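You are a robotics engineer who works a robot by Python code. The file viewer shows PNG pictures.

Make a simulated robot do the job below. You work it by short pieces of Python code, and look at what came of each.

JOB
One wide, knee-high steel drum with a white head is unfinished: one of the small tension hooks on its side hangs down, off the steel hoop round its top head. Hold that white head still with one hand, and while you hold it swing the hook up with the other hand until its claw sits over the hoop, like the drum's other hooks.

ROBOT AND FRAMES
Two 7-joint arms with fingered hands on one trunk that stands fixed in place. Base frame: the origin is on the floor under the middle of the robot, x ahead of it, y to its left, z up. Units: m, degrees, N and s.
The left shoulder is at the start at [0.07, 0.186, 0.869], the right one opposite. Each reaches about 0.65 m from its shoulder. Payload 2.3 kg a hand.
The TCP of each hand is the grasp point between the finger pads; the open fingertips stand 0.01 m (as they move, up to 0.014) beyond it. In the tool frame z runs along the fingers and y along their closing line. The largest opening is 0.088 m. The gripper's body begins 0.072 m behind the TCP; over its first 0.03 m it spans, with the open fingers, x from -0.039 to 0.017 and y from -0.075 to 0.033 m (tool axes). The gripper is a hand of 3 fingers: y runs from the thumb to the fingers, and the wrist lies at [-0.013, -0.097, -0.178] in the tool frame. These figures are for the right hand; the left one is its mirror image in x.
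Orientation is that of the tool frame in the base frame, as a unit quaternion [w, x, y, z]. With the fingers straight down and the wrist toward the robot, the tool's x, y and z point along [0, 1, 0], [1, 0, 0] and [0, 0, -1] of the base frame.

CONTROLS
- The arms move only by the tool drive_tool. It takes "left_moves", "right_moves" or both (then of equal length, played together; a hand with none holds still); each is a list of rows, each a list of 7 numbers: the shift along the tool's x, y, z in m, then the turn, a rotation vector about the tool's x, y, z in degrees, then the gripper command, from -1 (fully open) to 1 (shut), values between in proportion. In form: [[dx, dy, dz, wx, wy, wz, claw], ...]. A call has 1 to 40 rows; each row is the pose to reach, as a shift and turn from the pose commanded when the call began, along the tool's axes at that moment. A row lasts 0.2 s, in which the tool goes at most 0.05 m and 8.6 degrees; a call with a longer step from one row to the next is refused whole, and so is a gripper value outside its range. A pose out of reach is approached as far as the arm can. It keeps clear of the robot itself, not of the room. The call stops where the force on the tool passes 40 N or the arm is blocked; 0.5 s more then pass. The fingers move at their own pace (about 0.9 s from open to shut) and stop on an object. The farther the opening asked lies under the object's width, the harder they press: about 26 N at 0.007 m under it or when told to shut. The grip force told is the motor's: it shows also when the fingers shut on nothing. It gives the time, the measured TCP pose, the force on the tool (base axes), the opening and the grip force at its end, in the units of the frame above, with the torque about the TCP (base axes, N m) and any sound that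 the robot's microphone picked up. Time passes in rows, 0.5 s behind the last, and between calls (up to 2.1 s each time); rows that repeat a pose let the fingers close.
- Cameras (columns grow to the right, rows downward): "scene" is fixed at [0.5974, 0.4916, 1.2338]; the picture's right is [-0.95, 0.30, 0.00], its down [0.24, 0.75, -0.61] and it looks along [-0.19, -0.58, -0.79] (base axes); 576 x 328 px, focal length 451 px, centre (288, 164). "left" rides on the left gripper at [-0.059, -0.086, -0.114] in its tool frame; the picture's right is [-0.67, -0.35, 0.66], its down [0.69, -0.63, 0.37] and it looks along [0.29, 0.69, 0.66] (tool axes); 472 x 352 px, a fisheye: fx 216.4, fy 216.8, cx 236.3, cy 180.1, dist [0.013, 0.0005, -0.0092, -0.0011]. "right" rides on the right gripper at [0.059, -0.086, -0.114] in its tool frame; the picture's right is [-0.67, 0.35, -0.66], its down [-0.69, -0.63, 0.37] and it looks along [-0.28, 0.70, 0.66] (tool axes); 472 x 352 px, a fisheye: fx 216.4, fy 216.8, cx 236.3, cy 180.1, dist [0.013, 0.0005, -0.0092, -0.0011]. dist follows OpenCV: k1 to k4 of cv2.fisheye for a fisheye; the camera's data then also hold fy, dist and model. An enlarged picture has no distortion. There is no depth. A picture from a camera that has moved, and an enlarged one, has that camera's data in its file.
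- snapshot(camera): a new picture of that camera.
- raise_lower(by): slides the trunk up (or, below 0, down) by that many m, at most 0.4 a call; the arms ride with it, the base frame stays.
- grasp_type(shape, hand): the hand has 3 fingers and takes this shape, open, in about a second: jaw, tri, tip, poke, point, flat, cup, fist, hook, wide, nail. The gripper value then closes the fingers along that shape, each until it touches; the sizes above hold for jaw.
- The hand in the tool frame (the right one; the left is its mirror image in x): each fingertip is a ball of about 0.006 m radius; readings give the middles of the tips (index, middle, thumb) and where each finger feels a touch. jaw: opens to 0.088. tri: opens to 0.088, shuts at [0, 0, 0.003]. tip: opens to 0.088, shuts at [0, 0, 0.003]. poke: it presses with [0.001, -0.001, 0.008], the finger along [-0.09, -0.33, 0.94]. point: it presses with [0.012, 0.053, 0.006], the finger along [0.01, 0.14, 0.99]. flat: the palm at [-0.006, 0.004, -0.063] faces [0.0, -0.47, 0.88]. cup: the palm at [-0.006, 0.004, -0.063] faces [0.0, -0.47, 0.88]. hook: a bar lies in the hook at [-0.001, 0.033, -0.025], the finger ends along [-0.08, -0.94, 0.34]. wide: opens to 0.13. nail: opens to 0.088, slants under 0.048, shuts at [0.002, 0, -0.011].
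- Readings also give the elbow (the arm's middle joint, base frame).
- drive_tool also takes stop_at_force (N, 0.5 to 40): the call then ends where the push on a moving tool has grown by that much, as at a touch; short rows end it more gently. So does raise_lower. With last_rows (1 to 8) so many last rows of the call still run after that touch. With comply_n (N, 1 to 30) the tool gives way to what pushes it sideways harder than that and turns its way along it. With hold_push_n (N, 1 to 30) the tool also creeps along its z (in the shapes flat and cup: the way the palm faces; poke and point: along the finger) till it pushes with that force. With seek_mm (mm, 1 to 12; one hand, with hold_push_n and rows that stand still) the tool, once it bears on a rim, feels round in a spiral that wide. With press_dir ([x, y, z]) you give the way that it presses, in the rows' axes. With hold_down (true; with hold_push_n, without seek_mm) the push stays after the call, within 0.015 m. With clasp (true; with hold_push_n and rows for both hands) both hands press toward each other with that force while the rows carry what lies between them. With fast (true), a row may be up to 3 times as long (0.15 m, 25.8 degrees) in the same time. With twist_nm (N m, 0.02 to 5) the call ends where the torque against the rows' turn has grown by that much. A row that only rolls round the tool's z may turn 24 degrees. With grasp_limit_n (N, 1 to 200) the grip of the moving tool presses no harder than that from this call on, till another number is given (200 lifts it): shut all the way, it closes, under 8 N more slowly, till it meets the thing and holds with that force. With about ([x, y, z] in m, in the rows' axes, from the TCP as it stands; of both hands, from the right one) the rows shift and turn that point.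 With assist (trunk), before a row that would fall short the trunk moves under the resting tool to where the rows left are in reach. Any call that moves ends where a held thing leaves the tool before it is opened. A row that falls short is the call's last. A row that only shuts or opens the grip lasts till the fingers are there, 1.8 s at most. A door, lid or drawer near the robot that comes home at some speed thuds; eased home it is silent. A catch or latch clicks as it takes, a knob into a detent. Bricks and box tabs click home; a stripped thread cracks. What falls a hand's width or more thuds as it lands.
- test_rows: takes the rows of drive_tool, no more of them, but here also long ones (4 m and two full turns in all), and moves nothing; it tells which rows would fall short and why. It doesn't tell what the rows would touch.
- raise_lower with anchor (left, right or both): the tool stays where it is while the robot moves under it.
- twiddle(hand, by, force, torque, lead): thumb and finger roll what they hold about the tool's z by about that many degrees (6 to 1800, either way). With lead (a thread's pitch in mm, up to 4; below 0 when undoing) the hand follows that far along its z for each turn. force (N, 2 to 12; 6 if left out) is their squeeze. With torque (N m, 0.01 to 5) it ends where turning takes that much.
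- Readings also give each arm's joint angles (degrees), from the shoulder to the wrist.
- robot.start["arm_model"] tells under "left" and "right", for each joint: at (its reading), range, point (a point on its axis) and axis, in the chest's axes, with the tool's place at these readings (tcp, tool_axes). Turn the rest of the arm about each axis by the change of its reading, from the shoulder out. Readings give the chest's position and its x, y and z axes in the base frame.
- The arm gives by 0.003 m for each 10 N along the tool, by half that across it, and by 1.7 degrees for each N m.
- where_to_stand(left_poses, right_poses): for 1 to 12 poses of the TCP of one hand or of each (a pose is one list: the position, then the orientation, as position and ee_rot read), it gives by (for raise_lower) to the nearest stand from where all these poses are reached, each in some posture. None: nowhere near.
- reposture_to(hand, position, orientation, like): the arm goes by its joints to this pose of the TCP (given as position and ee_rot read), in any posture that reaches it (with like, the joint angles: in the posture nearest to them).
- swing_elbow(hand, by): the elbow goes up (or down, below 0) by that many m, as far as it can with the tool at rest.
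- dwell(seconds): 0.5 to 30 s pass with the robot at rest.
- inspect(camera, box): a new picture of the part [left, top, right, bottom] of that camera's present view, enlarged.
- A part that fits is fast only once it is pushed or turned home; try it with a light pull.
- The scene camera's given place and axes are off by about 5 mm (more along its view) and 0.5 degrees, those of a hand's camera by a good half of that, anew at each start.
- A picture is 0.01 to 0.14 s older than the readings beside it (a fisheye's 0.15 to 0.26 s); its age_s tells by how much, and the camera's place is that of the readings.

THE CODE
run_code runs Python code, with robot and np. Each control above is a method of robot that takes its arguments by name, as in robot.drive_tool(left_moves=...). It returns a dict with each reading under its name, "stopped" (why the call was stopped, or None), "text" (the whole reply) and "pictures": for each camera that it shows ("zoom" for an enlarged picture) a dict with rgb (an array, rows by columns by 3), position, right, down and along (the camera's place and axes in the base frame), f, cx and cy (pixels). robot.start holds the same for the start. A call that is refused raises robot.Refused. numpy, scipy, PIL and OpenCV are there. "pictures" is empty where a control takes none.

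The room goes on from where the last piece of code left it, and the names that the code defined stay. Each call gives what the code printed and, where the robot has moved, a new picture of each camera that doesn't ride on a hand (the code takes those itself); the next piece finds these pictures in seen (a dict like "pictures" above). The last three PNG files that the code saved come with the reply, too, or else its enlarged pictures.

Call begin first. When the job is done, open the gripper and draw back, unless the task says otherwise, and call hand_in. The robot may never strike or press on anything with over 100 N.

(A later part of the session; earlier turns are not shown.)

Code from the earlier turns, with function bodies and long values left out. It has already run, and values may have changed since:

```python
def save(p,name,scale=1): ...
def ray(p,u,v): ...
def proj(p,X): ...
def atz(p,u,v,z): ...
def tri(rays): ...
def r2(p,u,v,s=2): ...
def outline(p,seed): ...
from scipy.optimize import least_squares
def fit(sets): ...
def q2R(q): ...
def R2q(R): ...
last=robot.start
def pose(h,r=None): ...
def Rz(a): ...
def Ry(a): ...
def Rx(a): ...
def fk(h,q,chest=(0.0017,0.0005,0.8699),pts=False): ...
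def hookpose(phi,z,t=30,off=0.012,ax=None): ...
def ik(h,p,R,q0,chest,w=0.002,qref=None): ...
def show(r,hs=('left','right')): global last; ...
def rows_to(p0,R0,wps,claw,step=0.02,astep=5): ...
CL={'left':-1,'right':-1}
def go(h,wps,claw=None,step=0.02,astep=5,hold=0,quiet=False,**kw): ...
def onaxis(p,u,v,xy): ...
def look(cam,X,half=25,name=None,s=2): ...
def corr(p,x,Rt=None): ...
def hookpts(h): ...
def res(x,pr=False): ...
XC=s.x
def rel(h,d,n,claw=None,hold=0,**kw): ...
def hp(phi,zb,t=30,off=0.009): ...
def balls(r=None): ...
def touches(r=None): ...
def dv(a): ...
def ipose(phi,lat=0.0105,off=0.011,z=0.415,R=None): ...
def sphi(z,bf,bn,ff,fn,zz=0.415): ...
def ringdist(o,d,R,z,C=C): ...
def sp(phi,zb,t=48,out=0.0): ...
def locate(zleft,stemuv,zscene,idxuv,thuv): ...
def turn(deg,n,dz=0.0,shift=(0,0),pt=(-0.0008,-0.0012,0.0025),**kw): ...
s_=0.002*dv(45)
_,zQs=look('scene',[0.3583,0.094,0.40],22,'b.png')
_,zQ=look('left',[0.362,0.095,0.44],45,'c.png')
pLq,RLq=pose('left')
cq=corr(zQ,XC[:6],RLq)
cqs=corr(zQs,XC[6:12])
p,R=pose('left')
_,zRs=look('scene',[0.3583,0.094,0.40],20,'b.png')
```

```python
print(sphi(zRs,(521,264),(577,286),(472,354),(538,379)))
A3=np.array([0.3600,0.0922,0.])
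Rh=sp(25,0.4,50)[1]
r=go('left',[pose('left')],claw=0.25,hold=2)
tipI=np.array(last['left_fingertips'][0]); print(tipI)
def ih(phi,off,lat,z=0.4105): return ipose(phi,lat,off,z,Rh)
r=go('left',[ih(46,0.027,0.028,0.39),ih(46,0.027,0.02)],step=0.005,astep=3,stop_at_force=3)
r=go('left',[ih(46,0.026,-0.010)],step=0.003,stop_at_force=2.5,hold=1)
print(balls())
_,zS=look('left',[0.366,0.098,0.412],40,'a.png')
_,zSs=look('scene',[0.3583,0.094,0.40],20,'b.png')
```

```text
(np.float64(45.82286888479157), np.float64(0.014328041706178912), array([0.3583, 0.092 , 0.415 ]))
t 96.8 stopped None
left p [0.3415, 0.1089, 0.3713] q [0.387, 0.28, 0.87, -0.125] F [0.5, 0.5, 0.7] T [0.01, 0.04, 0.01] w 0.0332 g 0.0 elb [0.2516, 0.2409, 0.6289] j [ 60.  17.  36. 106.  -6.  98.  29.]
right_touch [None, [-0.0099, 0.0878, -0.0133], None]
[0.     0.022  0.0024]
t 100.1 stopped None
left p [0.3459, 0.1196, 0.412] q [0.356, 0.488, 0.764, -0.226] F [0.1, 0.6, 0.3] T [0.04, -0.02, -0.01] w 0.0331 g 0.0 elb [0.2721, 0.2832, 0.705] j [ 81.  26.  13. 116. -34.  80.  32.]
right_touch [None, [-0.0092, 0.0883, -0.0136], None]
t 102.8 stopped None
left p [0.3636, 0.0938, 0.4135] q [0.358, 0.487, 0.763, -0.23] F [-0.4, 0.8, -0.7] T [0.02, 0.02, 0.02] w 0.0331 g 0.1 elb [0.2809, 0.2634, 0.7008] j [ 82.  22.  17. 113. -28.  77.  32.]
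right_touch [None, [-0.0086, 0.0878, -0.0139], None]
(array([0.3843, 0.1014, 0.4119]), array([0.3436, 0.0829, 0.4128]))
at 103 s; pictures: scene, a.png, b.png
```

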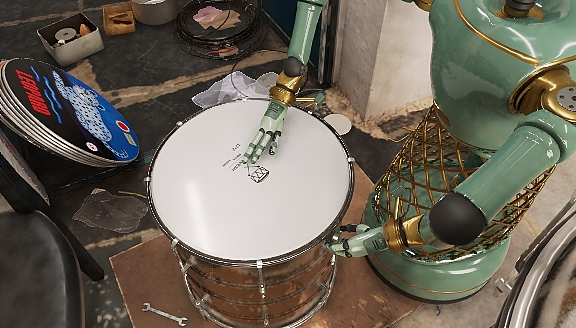

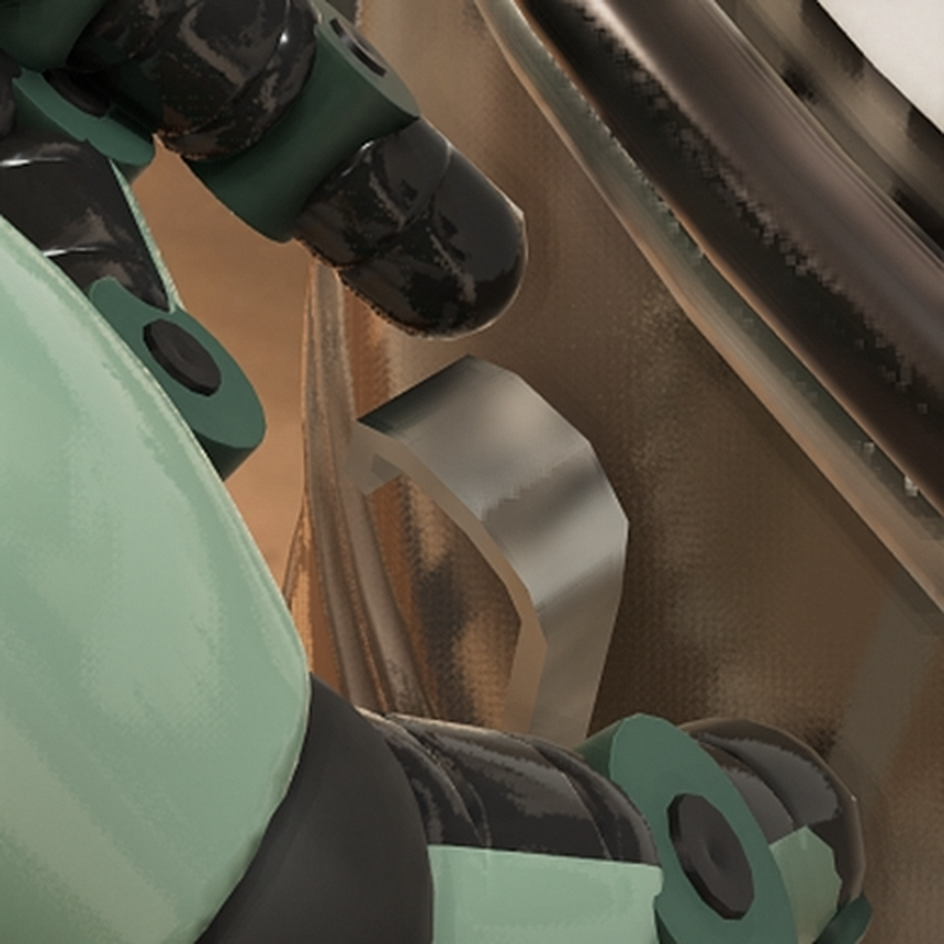

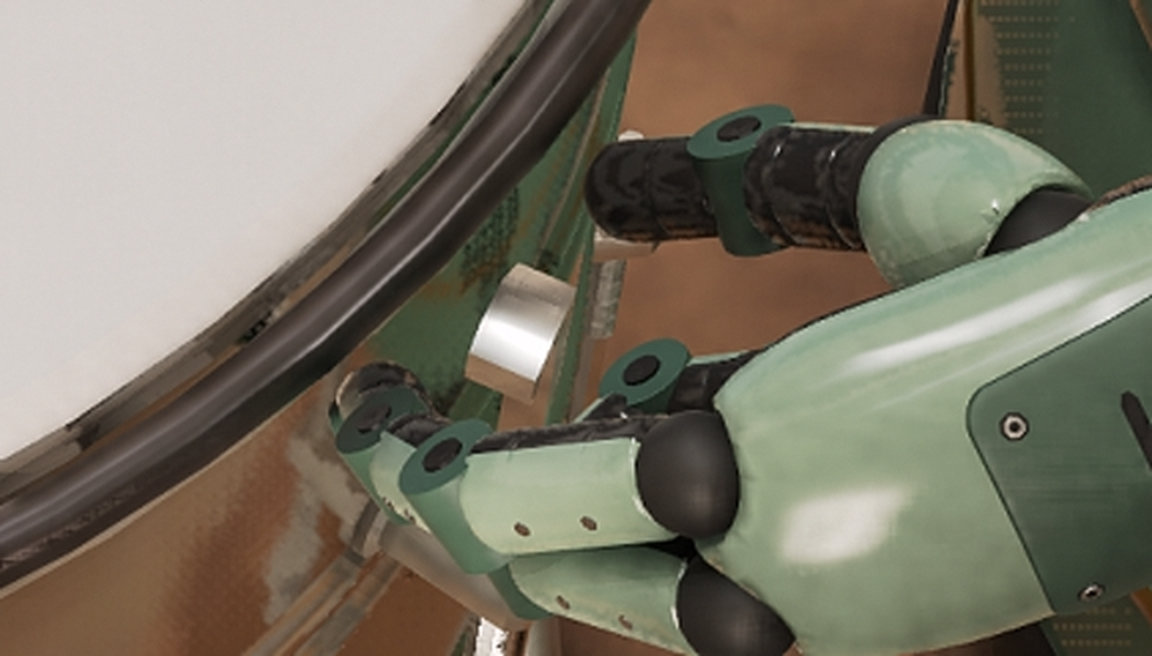

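```python
A3=np.array([0.3595,0.0927,0.])
r=go('left',[ih(46,0.0135,-0.0115,0.4115)]+[ih(f,0.0125,-0.0097,0.412) for f in np.arange(48,89,5)],step=0.002,stop_at_force=3,hold=1)
print(balls(),touches())
_,zS=look('left',[0.36,0.098,0.412],40,'a.png')
_,zSs=look('scene',[0.3583,0.094,0.40],20,'b.png')
```

```text
t 106.3 stopped None
left p [0.3493, 0.0963, 0.4129] q [0.355, 0.487, 0.765, -0.226] F [0.3, 0.0, 0.1] T [0.0, 0.01, -0.01] w 0.0334 g 0.1 elb [0.277, 0.267, 0.6986] j [ 80.  22.  16. 116. -29.  80.  30.]
right_touch [None, [-0.0088, 0.0879, -0.0124], None]
(array([0.3707, 0.1041, 0.4114]), array([0.3294, 0.0854, 0.4122])) [None, None, None]
at 106 s; pictures: scene, a.png, b.png
```

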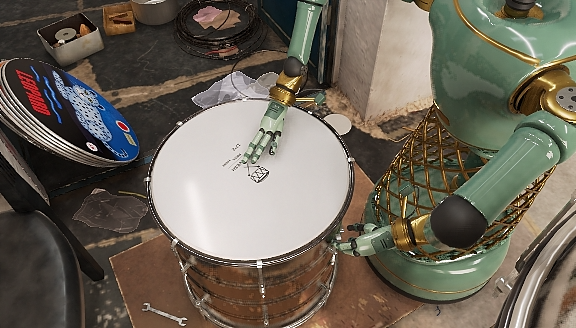

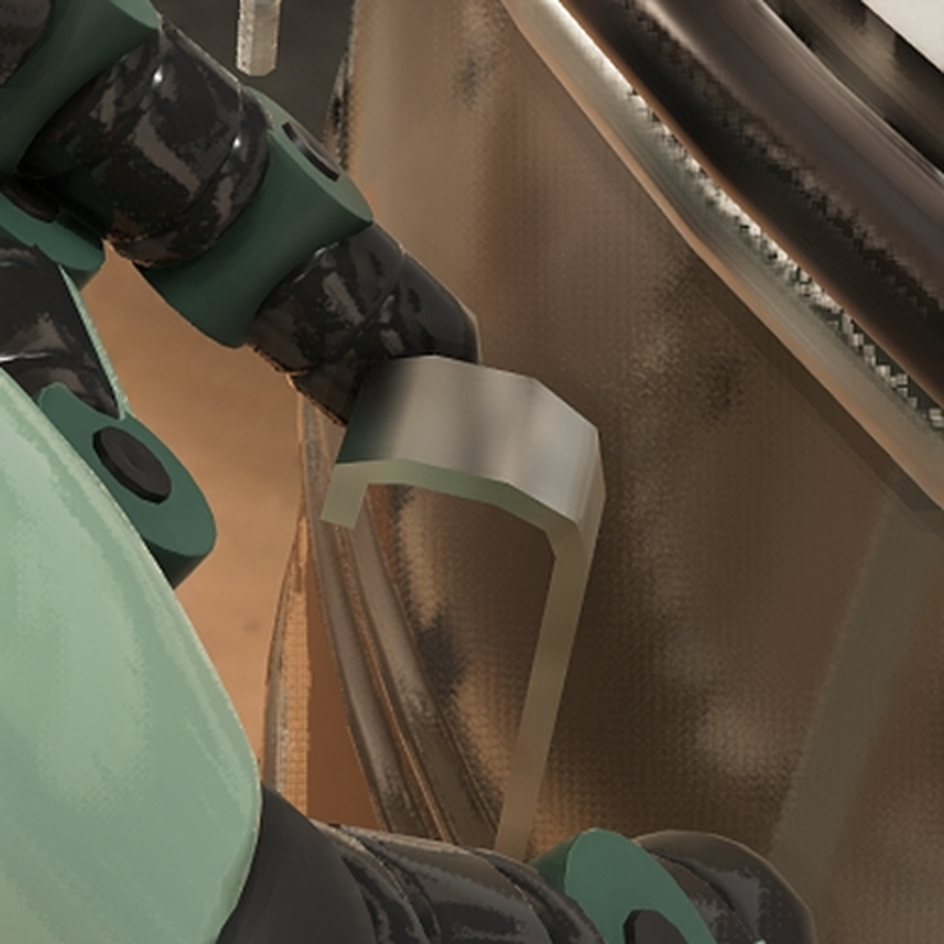

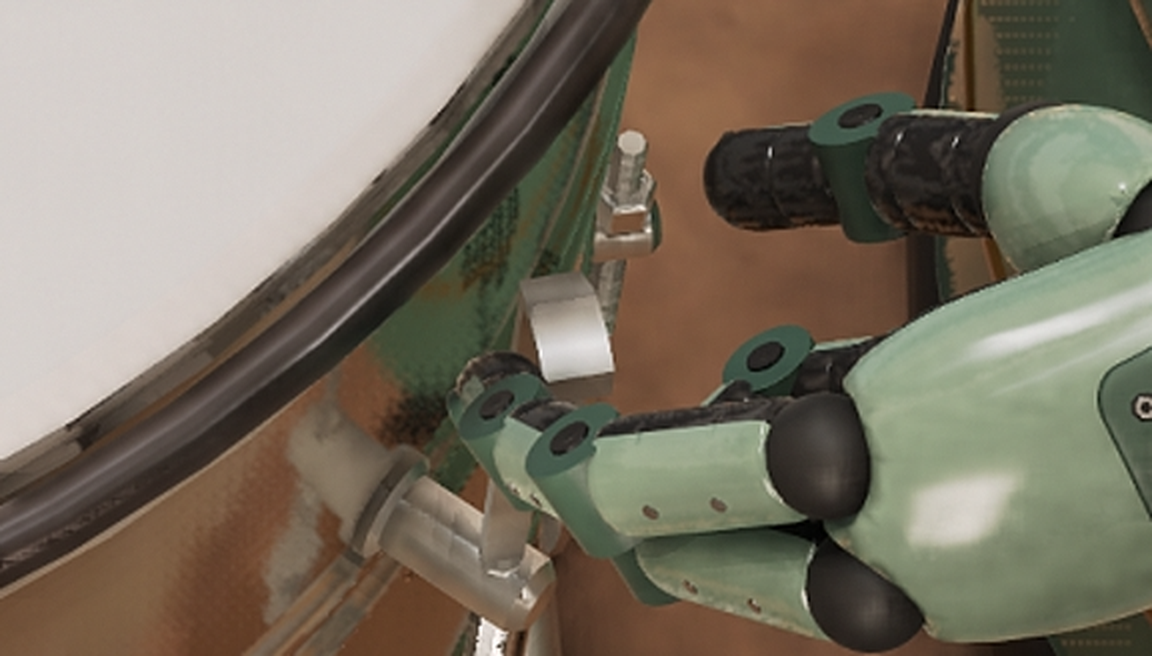

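```python
r=go('left',[ih(f,0.0125,-0.0085,0.4125) for f in (92,96,100)],step=0.001,stop_at_force=2,hold=1)
print(balls(),touches())
_,zSs=look('scene',[0.3583,0.094,0.40],20,'c.png')
p,R=pose('left')
AX=np.array([0.3587,0.0932])
pg,Rg=hp(96,0.4175,32,0.009)
r=go('left',[(p+np.array([0.004,0.002,0]),R),(p+np.array([0.003,0.022,0.016]),R),(pg-Rg[:,2]*0.02,Rg)],step=0.004,astep=2.5,stop_at_force=3)
r=go('left',[(pg-Rg[:,2]*0.02,Rg)],claw=0.55,hold=2)
r=go('left',[(pg,Rg)],step=0.002,stop_at_force=2.5,hold=1)
print(pg,balls())
_,zT=look('left',[0.358,0.10,0.418],35,'a.png')
_,zTs=look('scene',[0.358,0.10,0.42],20,'b.png')
```

```text
t 108.5 stopped None
left p [0.3445, 0.1005, 0.4132] q [0.355, 0.487, 0.765, -0.226] F [0.3, -0.4, 0.1] T [0.01, 0.04, 0.02] w 0.034 g 0.1 elb [0.2754, 0.2674, 0.6997] j [ 80.  23.  16. 117. -30.  81.  30.]
left_touch [[-0.0017, 0.0188, 0.0015], None, None]
right_touch [None, [-0.0087, 0.0879, -0.0131], None]
(array([0.3659, 0.1083, 0.4117]), array([0.3246, 0.0896, 0.4125])) [array([0.3625, 0.1064, 0.4135]), None, None]
t 112.8 stopped None
left p [0.3549, 0.1137, 0.438] q [0.208, 0.642, 0.715, -0.183] F [0.0, -0.2, 0.3] T [-0.01, 0.0, 0.01] w 0.0329 g 0.1 elb [0.2913, 0.2482, 0.7829] j [103.  16.   4. 123. -29.  60.  23.]
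right_touch [None, [-0.0094, 0.0886, -0.0128], None]
t 113.9 stopped None
left p [0.3574, 0.115, 0.4357] q [0.203, 0.645, 0.713, -0.185] F [0.0, 0.4, 0.5] T [0.01, 0.0, -0.01] w 0.0211 g 0.0 elb [0.2878, 0.2496, 0.7809] j [103.  16.   4. 122. -30.  58.  24.]
right_touch [None, [-0.0089, 0.0883, -0.0129], None]
t 116.2 stopped None
left p [0.3576, 0.1028, 0.4221] q [0.203, 0.645, 0.713, -0.185] F [0.3, 0.0, 0.8] T [0.01, -0.02, -0.02] w 0.0206 g 0.0 elb [0.2956, 0.2338, 0.773] j [ 99.  14.   6. 119. -27.  59.  23.]
right_touch [None, [-0.0086, 0.0878, -0.0124], None]
[0.3576 0.1037 0.42  ] (array([0.3729, 0.103 , 0.4188]), array([0.3413, 0.1001, 0.421 ]))
at 116 s; pictures: scene, c.png, a.png, b.png
```

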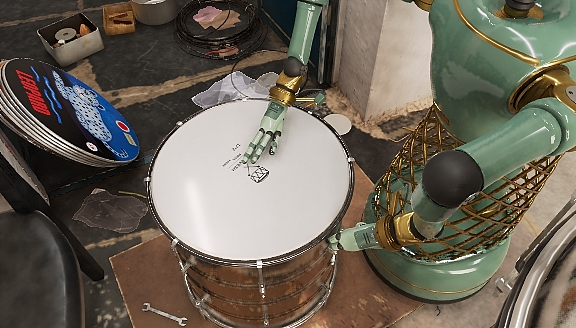

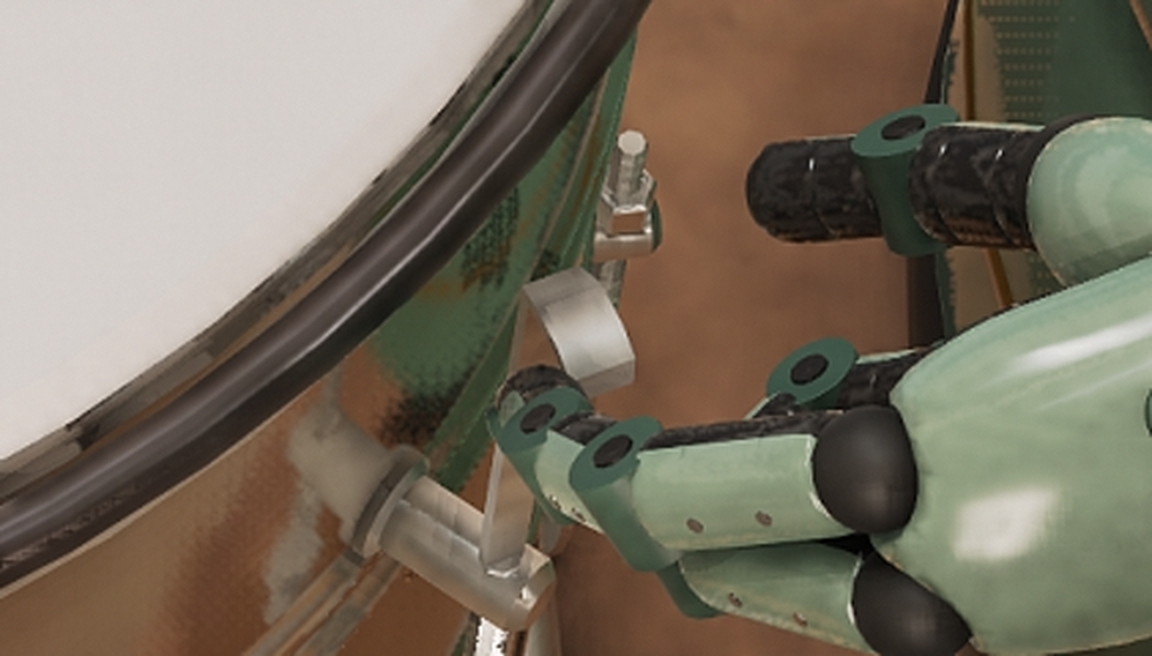

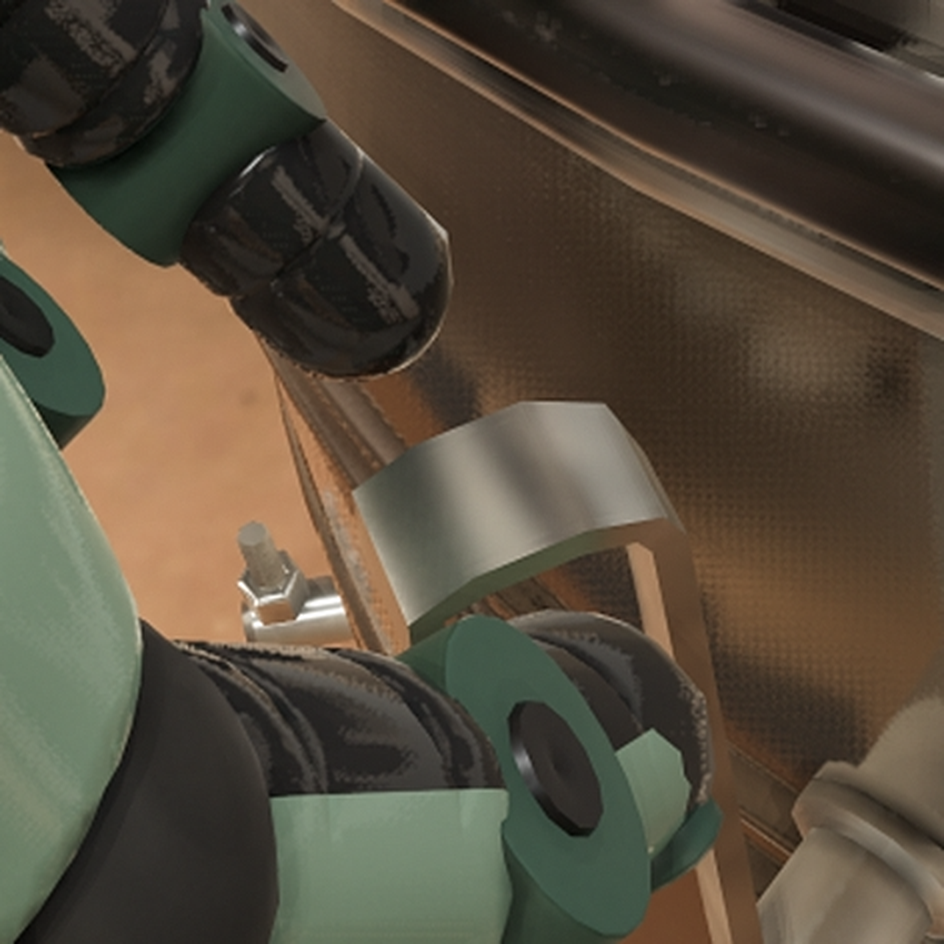

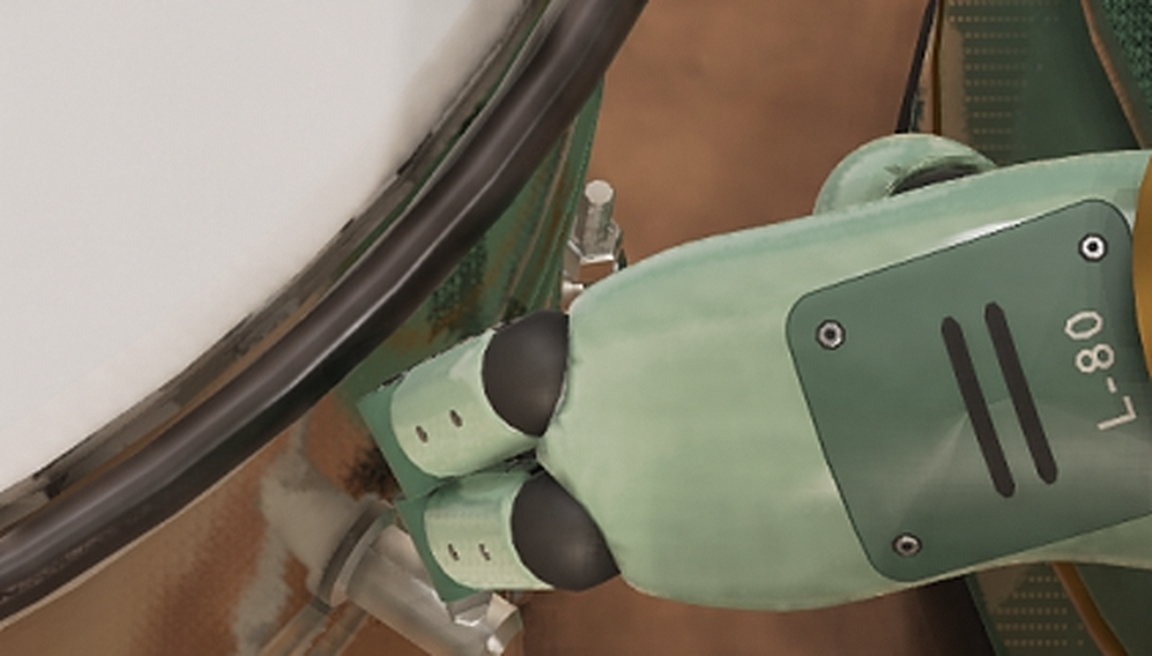

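```python
def fithook(z,corners,x0=(0.3587,0.0932,0.4157,96),sig=(0.001,0.002,0.01,30)):
    pL_,RL_=pose('left'); c=corr(z,XC[:6],RL_)
    def f(x):
        u=dv(x[3]); b=np.array([x[0],x[1],0])-u*0.0013
        P=hookpts([b[0],b[1],x[2],np.radians(x[3]),0.0084,0.015,0.0011]); out=[]
        for k,uv in corners.items():
            o,d=r2(c,*uv); out+=list(np.cross(P[k]-o,d)/0.0003)
        return np.r_[out,(x-np.array(x0))/np.array(sig)]
    s=least_squares(f,x0,x_scale=[.001,.001,.001,1]); print('hook x,y,zback,phi',s.x,'cost',round(s.cost,1)); return s.x,c
x,c=fithook(zT,{'backfar':(604,404),'backnear':(668,517),'frontfar':(353,491),'frontnear':(410,628)})
print([proj(c,b)*2+.5 for b in balls()])
```

```text
hook x,y,zback,phi [ 0.3582  0.093   0.4147 94.2529] cost 2.1
[array([355.8578, 286.8628]), array([578.0169, 721.9683])]
at 116 s; pictures: none, as the robot has not moved
```

```python
r=rel('left',[0.0005,0.0007,-0.0026],2,hold=1)
print(balls())
r=robot.drive_tool(left_moves=[[0,0,0,0,0,0,1]]*4,grasp_limit_n=9); CL['left']=1; show(r); print(r['left_fingertips'],balls(),touches())
_,zT=look('left',[0.358,0.10,0.418],35,'a.png')
```

```text
t 116.9 stopped None
left p [0.3599, 0.1041, 0.4185] q [0.203, 0.645, 0.713, -0.185] F [-0.1, 0.5, -0.2] T [0.02, 0.01, 0.0] w 0.0206 g 0.0 elb [0.2917, 0.2387, 0.7676] j [ 98.  14.   6. 118. -27.  59.  24.]
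right_touch [None, [-0.0082, 0.0875, -0.0129], None]
[[0.0006, 0.0152, 0.0035], [0.0072, -0.0034, -0.0391], [-0.0003, -0.0165, 0.0015]] rightF [-0.2, 0.0, 7.2]
(array([0.3752, 0.1043, 0.4152]), array([0.3436, 0.1014, 0.4174]))
t 118.7 stopped None
left p [0.3598, 0.1053, 0.419] q [0.204, 0.644, 0.714, -0.184] F [2.8, 0.8, 2.7] T [-0.02, -0.01, 0.07] w 0.0038 g 9.0 elb [0.2946, 0.2416, 0.7693] j [ 99.  14.   6. 118. -27.  59.  24.]
right p [0.4311, -0.1697, 0.4109] q [0.054, 0.42, 0.898, 0.121] F [0.0, -0.1, 6.9] T [0.33, -0.47, -0.02] w 0.0001 g 0.1 elb [0.2372, -0.3422, 0.7322] j [ 88.  47.  36.  92. -73.  19. -16.]
left_touch [[-0.0025, 0.0035, 0.0051], None, [-0.0003, -0.0044, 0.004]]
right_touch [None, [-0.0094, 0.0878, -0.0136], None]
[[-0.0038, 0.0075, 0.005], [0.0073, -0.0029, -0.0452], [-0.0008, -0.0099, 0.0015]] (array([0.3679, 0.1002, 0.4168]), array([0.3501, 0.1028, 0.4181])) [array([0.3638, 0.1009, 0.416 ]), None, array([0.3557, 0.1025, 0.4158])]
at 119 s; pictures: scene, a.png
```

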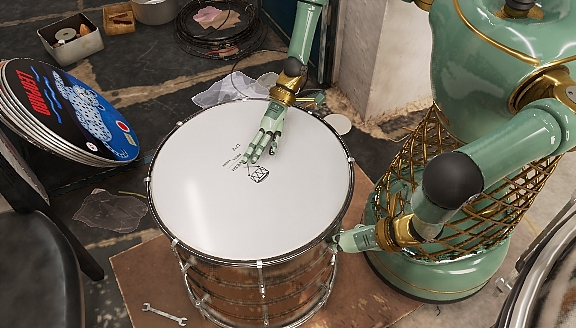

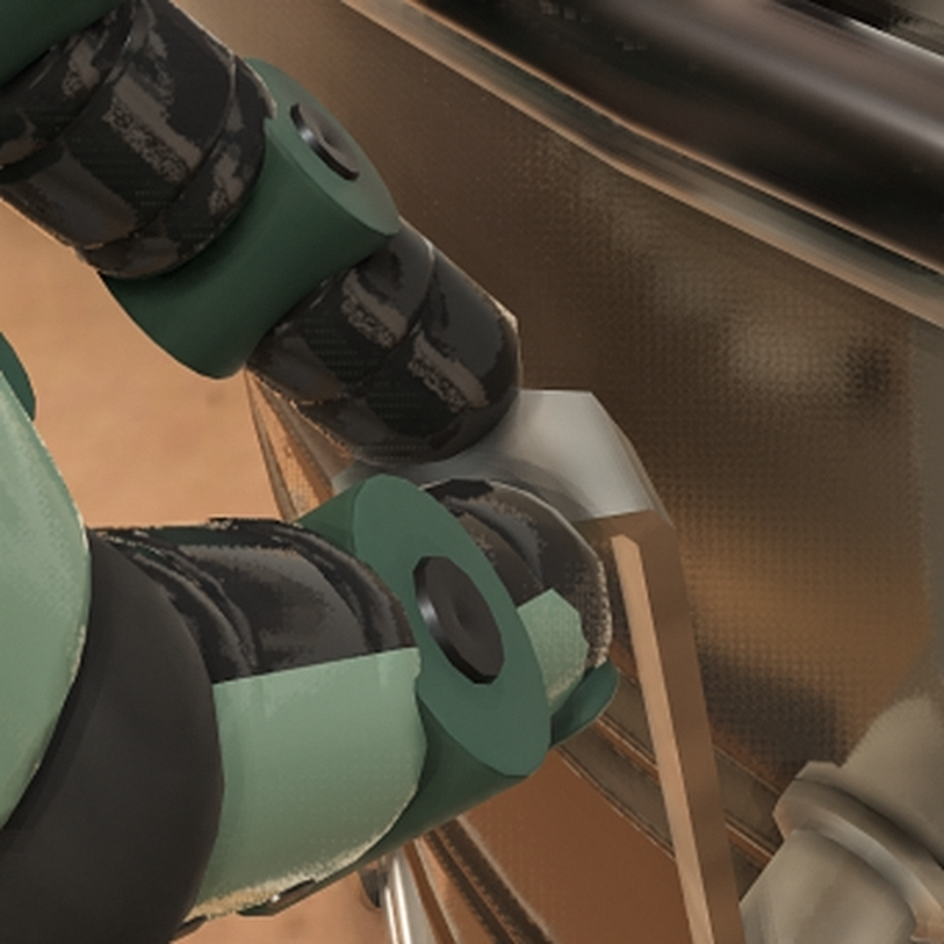

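```python
r=rel('left',[0.0005,0.0008,0.010],7,stop_at_force=7,hold=1)
print(balls(),touches())
p,R=pose('left')
_,zT=look('left',p+[0,-0.003,-0.002],35,'a.png')
_,zTs=look('scene',[0.3583,0.094,0.36],22,'b.png')
```

```text
t 120.4 stopped stopped in row 7 (left hand): the held thing left the tool; the commanded pose is now the measured one
left p [0.3592, 0.1043, 0.4249] q [0.204, 0.645, 0.713, -0.184] F [1.7, -0.6, -0.8] T [0.0, -0.03, 0.03] w 0.0025 g 9.0 elb [0.2928, 0.2405, 0.771] j [100.  14.   6. 119. -27.  59.  24.]
right_touch [None, [-0.0089, 0.0881, -0.0128], None]
[[-0.0017, 0.0019, 0.0032], [0.0061, -0.0017, -0.0494], [-0.0003, -0.0056, 0.0]] rightF [-0.5, -0.8, 8.1]
(array([0.3614, 0.1014, 0.4231]), array([0.3537, 0.1035, 0.4251])) [None, None, None]
at 120 s; pictures: scene, a.png, b.png
```

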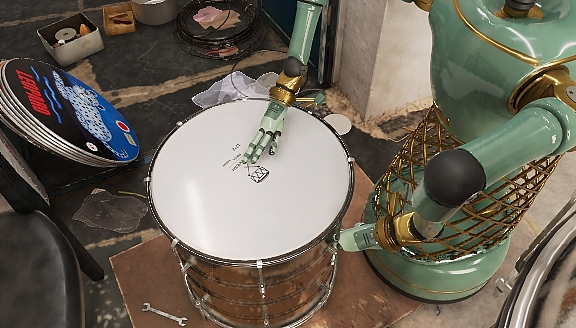

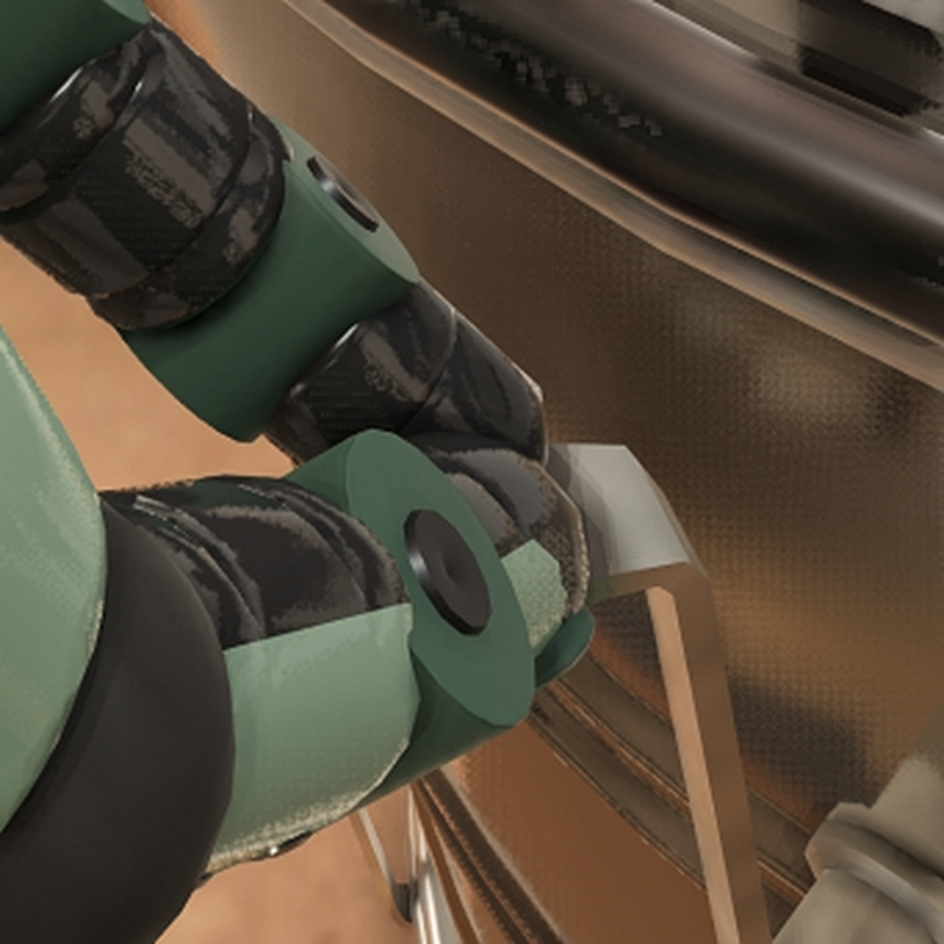

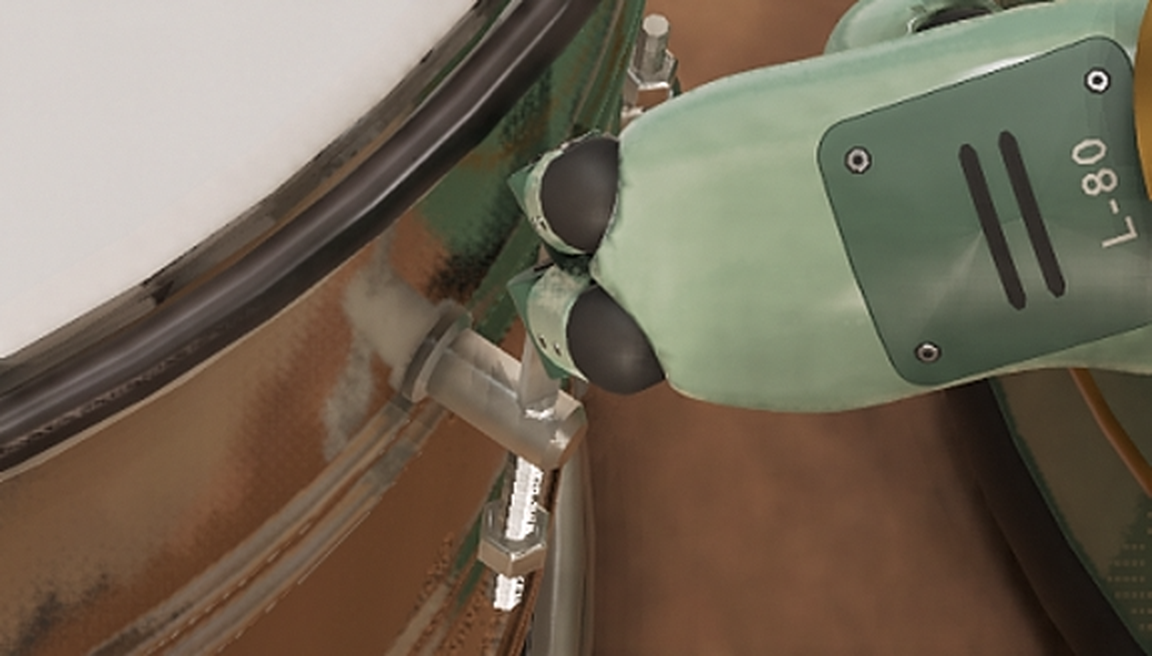

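```python
p,R=pose('left')
r=go('left',[(p+np.array([-0.003,0.02,0.012]),R)],step=0.004,stop_at_force=4)
r=go('left',[pose('left')],claw=0.55,hold=2)
A3=np.array([0.3600,0.0920,0.])
r=go('left',[sp(26,0.425,52,0.038),sp(26,0.385,52,0.034),sp(26,0.361,52,0.018)],step=0.005,astep=3,stop_at_force=3,hold=1)
print(balls())
pO,zO=look('left',[0.359,0.095,0.38],60,'a.png')
_,zOs=look('scene',[0.3583,0.094,0.38],20,'b.png')
```

```text
t 121.4 stopped stopped in row 3 (left hand): the held thing left the tool; the commanded pose is now the measured one
left p [0.3589, 0.1075, 0.4266] q [0.203, 0.645, 0.713, -0.184] F [0.4, -0.4, 0.1] T [0.01, 0.01, -0.02] w 0.0 g 9.0 elb [0.2925, 0.2415, 0.7744] j [100.  15.   6. 120. -28.  59.  24.]
right_touch [None, [-0.0089, 0.0884, -0.0127], None]
t 122.8 stopped None
left p [0.359, 0.1073, 0.4268] q [0.203, 0.645, 0.713, -0.184] F [0.3, -0.1, -0.2] T [-0.01, -0.01, 0.04] w 0.0212 g 0.0 elb [0.2925, 0.2415, 0.7744] j [101.  15.   6. 120. -28.  59.  24.]
right_touch [None, [-0.0095, 0.0879, -0.0129], None]
t 128.3 stopped None
left p [0.3515, 0.109, 0.3646] q [0.372, 0.474, 0.763, -0.233] F [-0.8, -0.3, -0.3] T [0.03, -0.01, 0.0] w 0.0212 g 0.1 elb [0.2607, 0.2645, 0.6549] j [ 68.  22.  18.  99. -35.  78.  38.]
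right_touch [None, [-0.0091, 0.0875, -0.0121], None]
(array([0.3668, 0.1137, 0.3626]), array([0.3379, 0.0999, 0.364 ]))
at 128 s; pictures: scene, a.png, b.png
```

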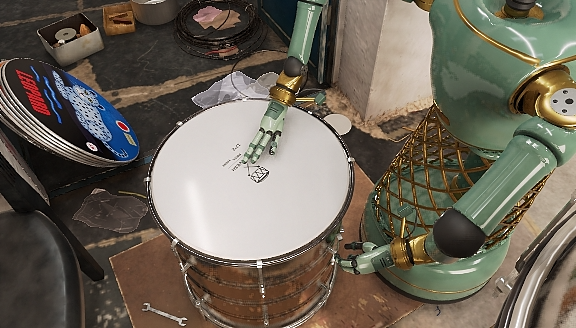

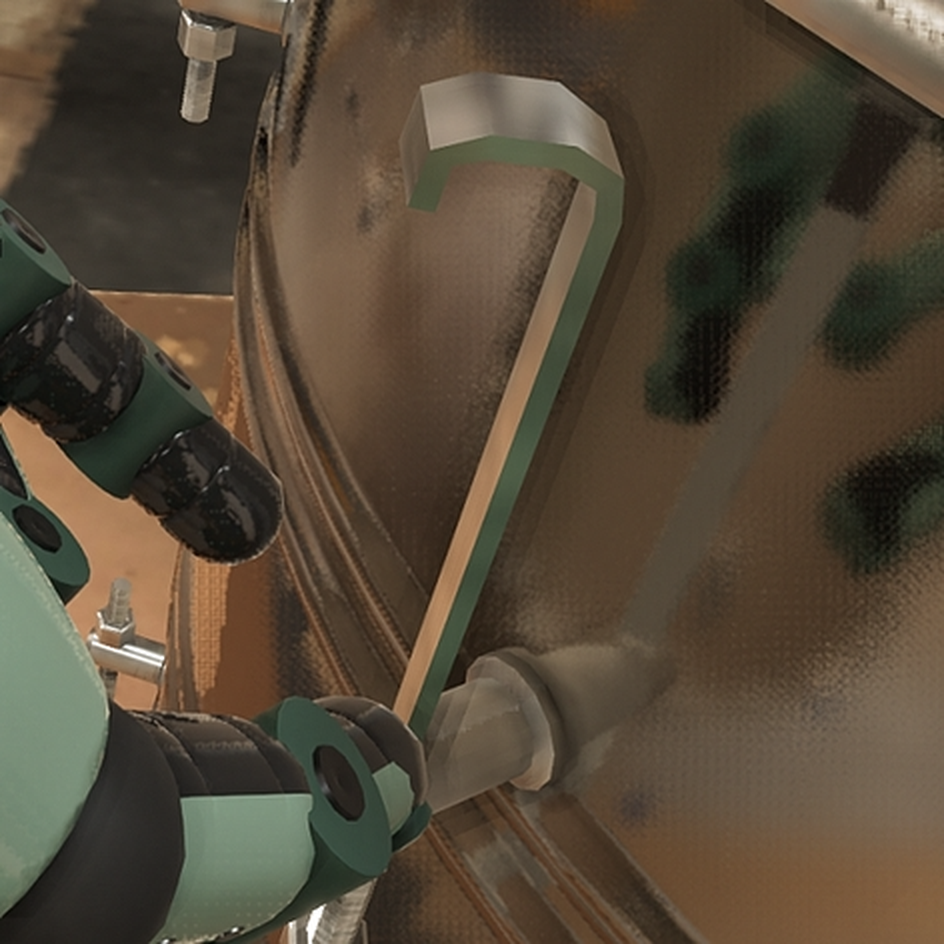

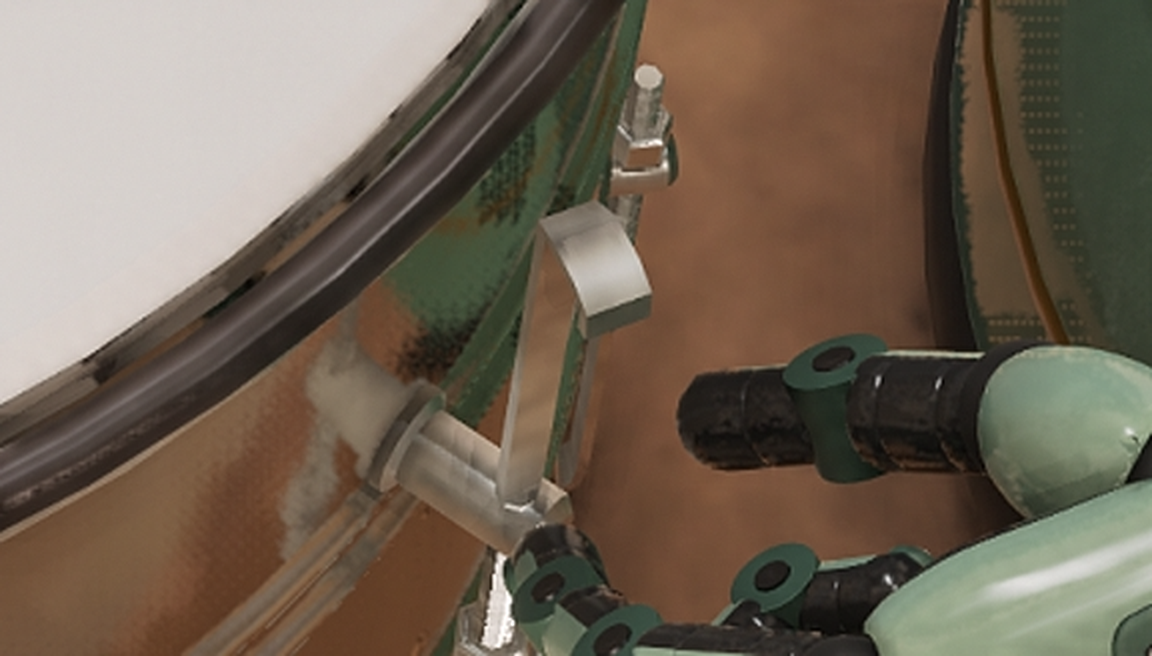

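```python
print(sphi(zOs,(541,221),(596,200),(587,318),(652,294)))
ax,o,a=locate(zO,[(490,500),(419,700),(565,290)],zOs,(552,565),(722,418))
x,c=fithook(zO,{'backfar':(605,123),'backnear':(623,178),'frontfar':(421,87),'frontnear':(429,151)},sig=(0.003,0.003,0.002,30))
# fingertips relative to the stem, by both cameras
pL_,RL_=pose('left'); cl_=corr(zO,XC[:6],RL_); cs_=corr(zOs,XC[6:12])
Ii,e1=tri([r2(cl_,232,512),r2(cs_,552,565)]); Tt,e2=tri([r2(cl_,366,757),r2(cs_,722,418)])
Bk,e3=tri([r2(cl_,614,150),r2(cs_,568.5,210.5)])
print(Ii,e1,Tt,e2,Bk,e3, 'axis minus mid', Bk+0.0013*dv(96)-(Ii+Tt)/2, 'reported mid',np.mean(balls(),0))
```

```text
(np.float64(94.1342326111695), np.float64(0.014457148139173133), array([0.358 , 0.0923, 0.415 ]))
az [np.float64(-16.097149133169008), np.float64(-15.98171184906173), np.float64(-16.210373296786706)] cam [0.2531 0.1216 0.4781]
reported-minus-scene [array([ 0.0027, -0.0004,  0.    ]), array([ 0.0024, -0.0021,  0.    ])]
scene says [0.3615 0.0919 0.    ] left-cam lateral miss 0.0015323291888544286
idx pred [241.5094 500.968 ] thumb pred [373.8072 744.3373]
hook x,y,zback,phi [ 0.3575  0.0926  0.4162 94.0694] cost 1.4
[0.3643 0.1146 0.3634] [np.float64(7.141976486392423e-05), np.float64(7.141976486388935e-05)] [0.3358 0.1014 0.3644] [np.float64(0.0007580101305996964), np.float64(0.0007580101305996502)] [0.3581 0.0917 0.4157] [np.float64(0.0007752039426215866), np.float64(0.0007752039426216105)] axis minus mid [ 0.008  -0.015   0.0517] reported mid [0.3523 0.1068 0.3633]
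at 128 s; pictures: none, as the robot has not moved
```

```python
tgt=np.array([0.3603,0.0913,0.361])
e=tgt-np.mean(balls(),0)
r=rel('left',e,8,stop_at_force=3,hold=1); print(np.mean(balls(),0))
pO,zO=look('left',[0.359,0.093,0.365],40,'a.png')
_,zOs=look('scene',[0.3583,0.094,0.38],20,'b.png')
```

```text
t 130.3 stopped None
left p [0.3583, 0.0948, 0.3609] q [0.372, 0.474, 0.763, -0.233] F [0.0, -0.5, -0.2] T [-0.03, 0.01, -0.02] w 0.0212 g 0.1 elb [0.2629, 0.2542, 0.6533] j [ 67.  19.  20.  97. -32.  76.  37.]
right_touch [None, [-0.0091, 0.0887, -0.0136], None]
[[0.0, 0.0158, 0.0032], [0.0068, -0.0028, -0.039], [-0.0008, -0.0162, 0.0021]] rightF [0.7, 0.6, 6.8]
[0.3591 0.0926 0.3596]
at 130 s; pictures: scene, a.png, b.png
```

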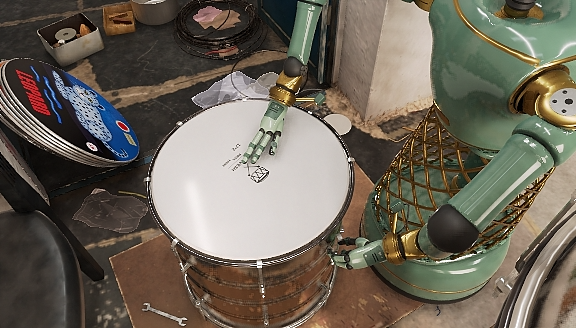

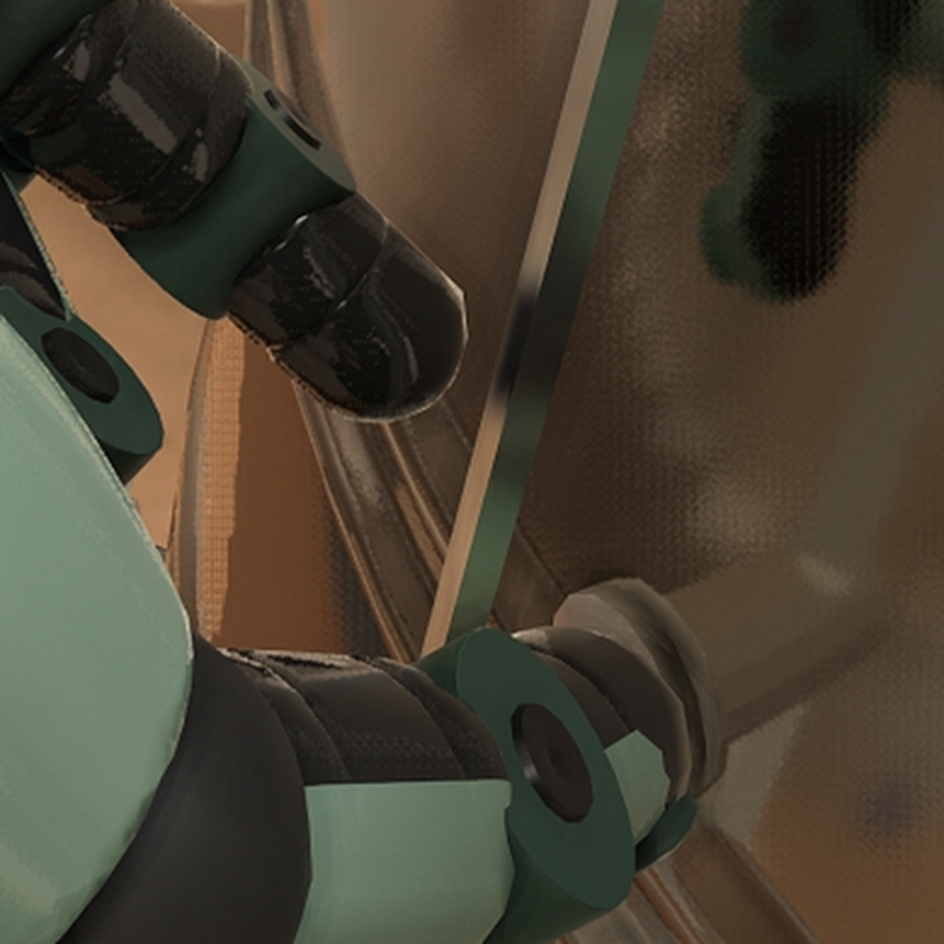

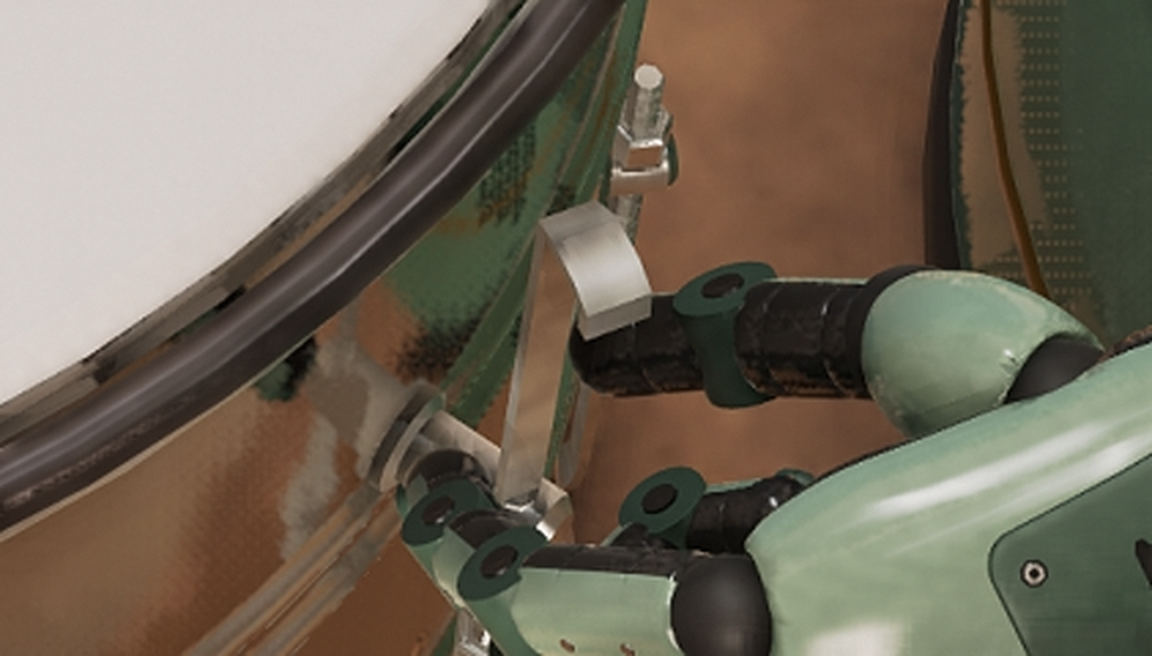

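```python
r=robot.drive_tool(left_moves=[[0,0,0,0,0,0,1]]*4,grasp_limit_n=4); CL['left']=1; show(r); print(r['left_fingertips'],balls(),touches())
pO,zO=look('left',[0.359,0.093,0.38],55,'a.png')
_,zOs=look('scene',[0.3583,0.094,0.38],20,'b.png')
```

```text
t 132.3 stopped None
left p [0.3587, 0.0962, 0.3596] q [0.372, 0.474, 0.763, -0.233] F [1.1, 1.6, 1.5] T [-0.02, 0.01, 0.0] w 0.0 g 2.8 elb [0.2616, 0.2557, 0.6509] j [ 67.  19.  20.  97. -32.  76.  37.]
right p [0.4302, -0.1675, 0.4119] q [0.054, 0.42, 0.898, 0.119] F [0.7, 0.9, 6.7] T [0.33, -0.44, 0.0] w 0.0001 g 0.0 elb [0.2376, -0.3411, 0.7333] j [ 88.  46.  36.  92. -72.  18. -16.]
left_touch [[-0.0009, 0.002, 0.0053], None, [-0.0013, -0.0032, 0.0038]]
right_touch [None, [-0.0097, 0.0876, -0.0121], None]
[[-0.0014, 0.0061, 0.004], [0.0072, -0.0028, -0.0449], [-0.0009, -0.0087, 0.0032]] (array([0.3659, 0.0953, 0.3582]), array([0.3523, 0.0896, 0.3584])) [array([0.3626, 0.0928, 0.357 ]), None, array([0.3575, 0.0914, 0.3583])]
at 132 s; pictures: scene, a.png, b.png
```

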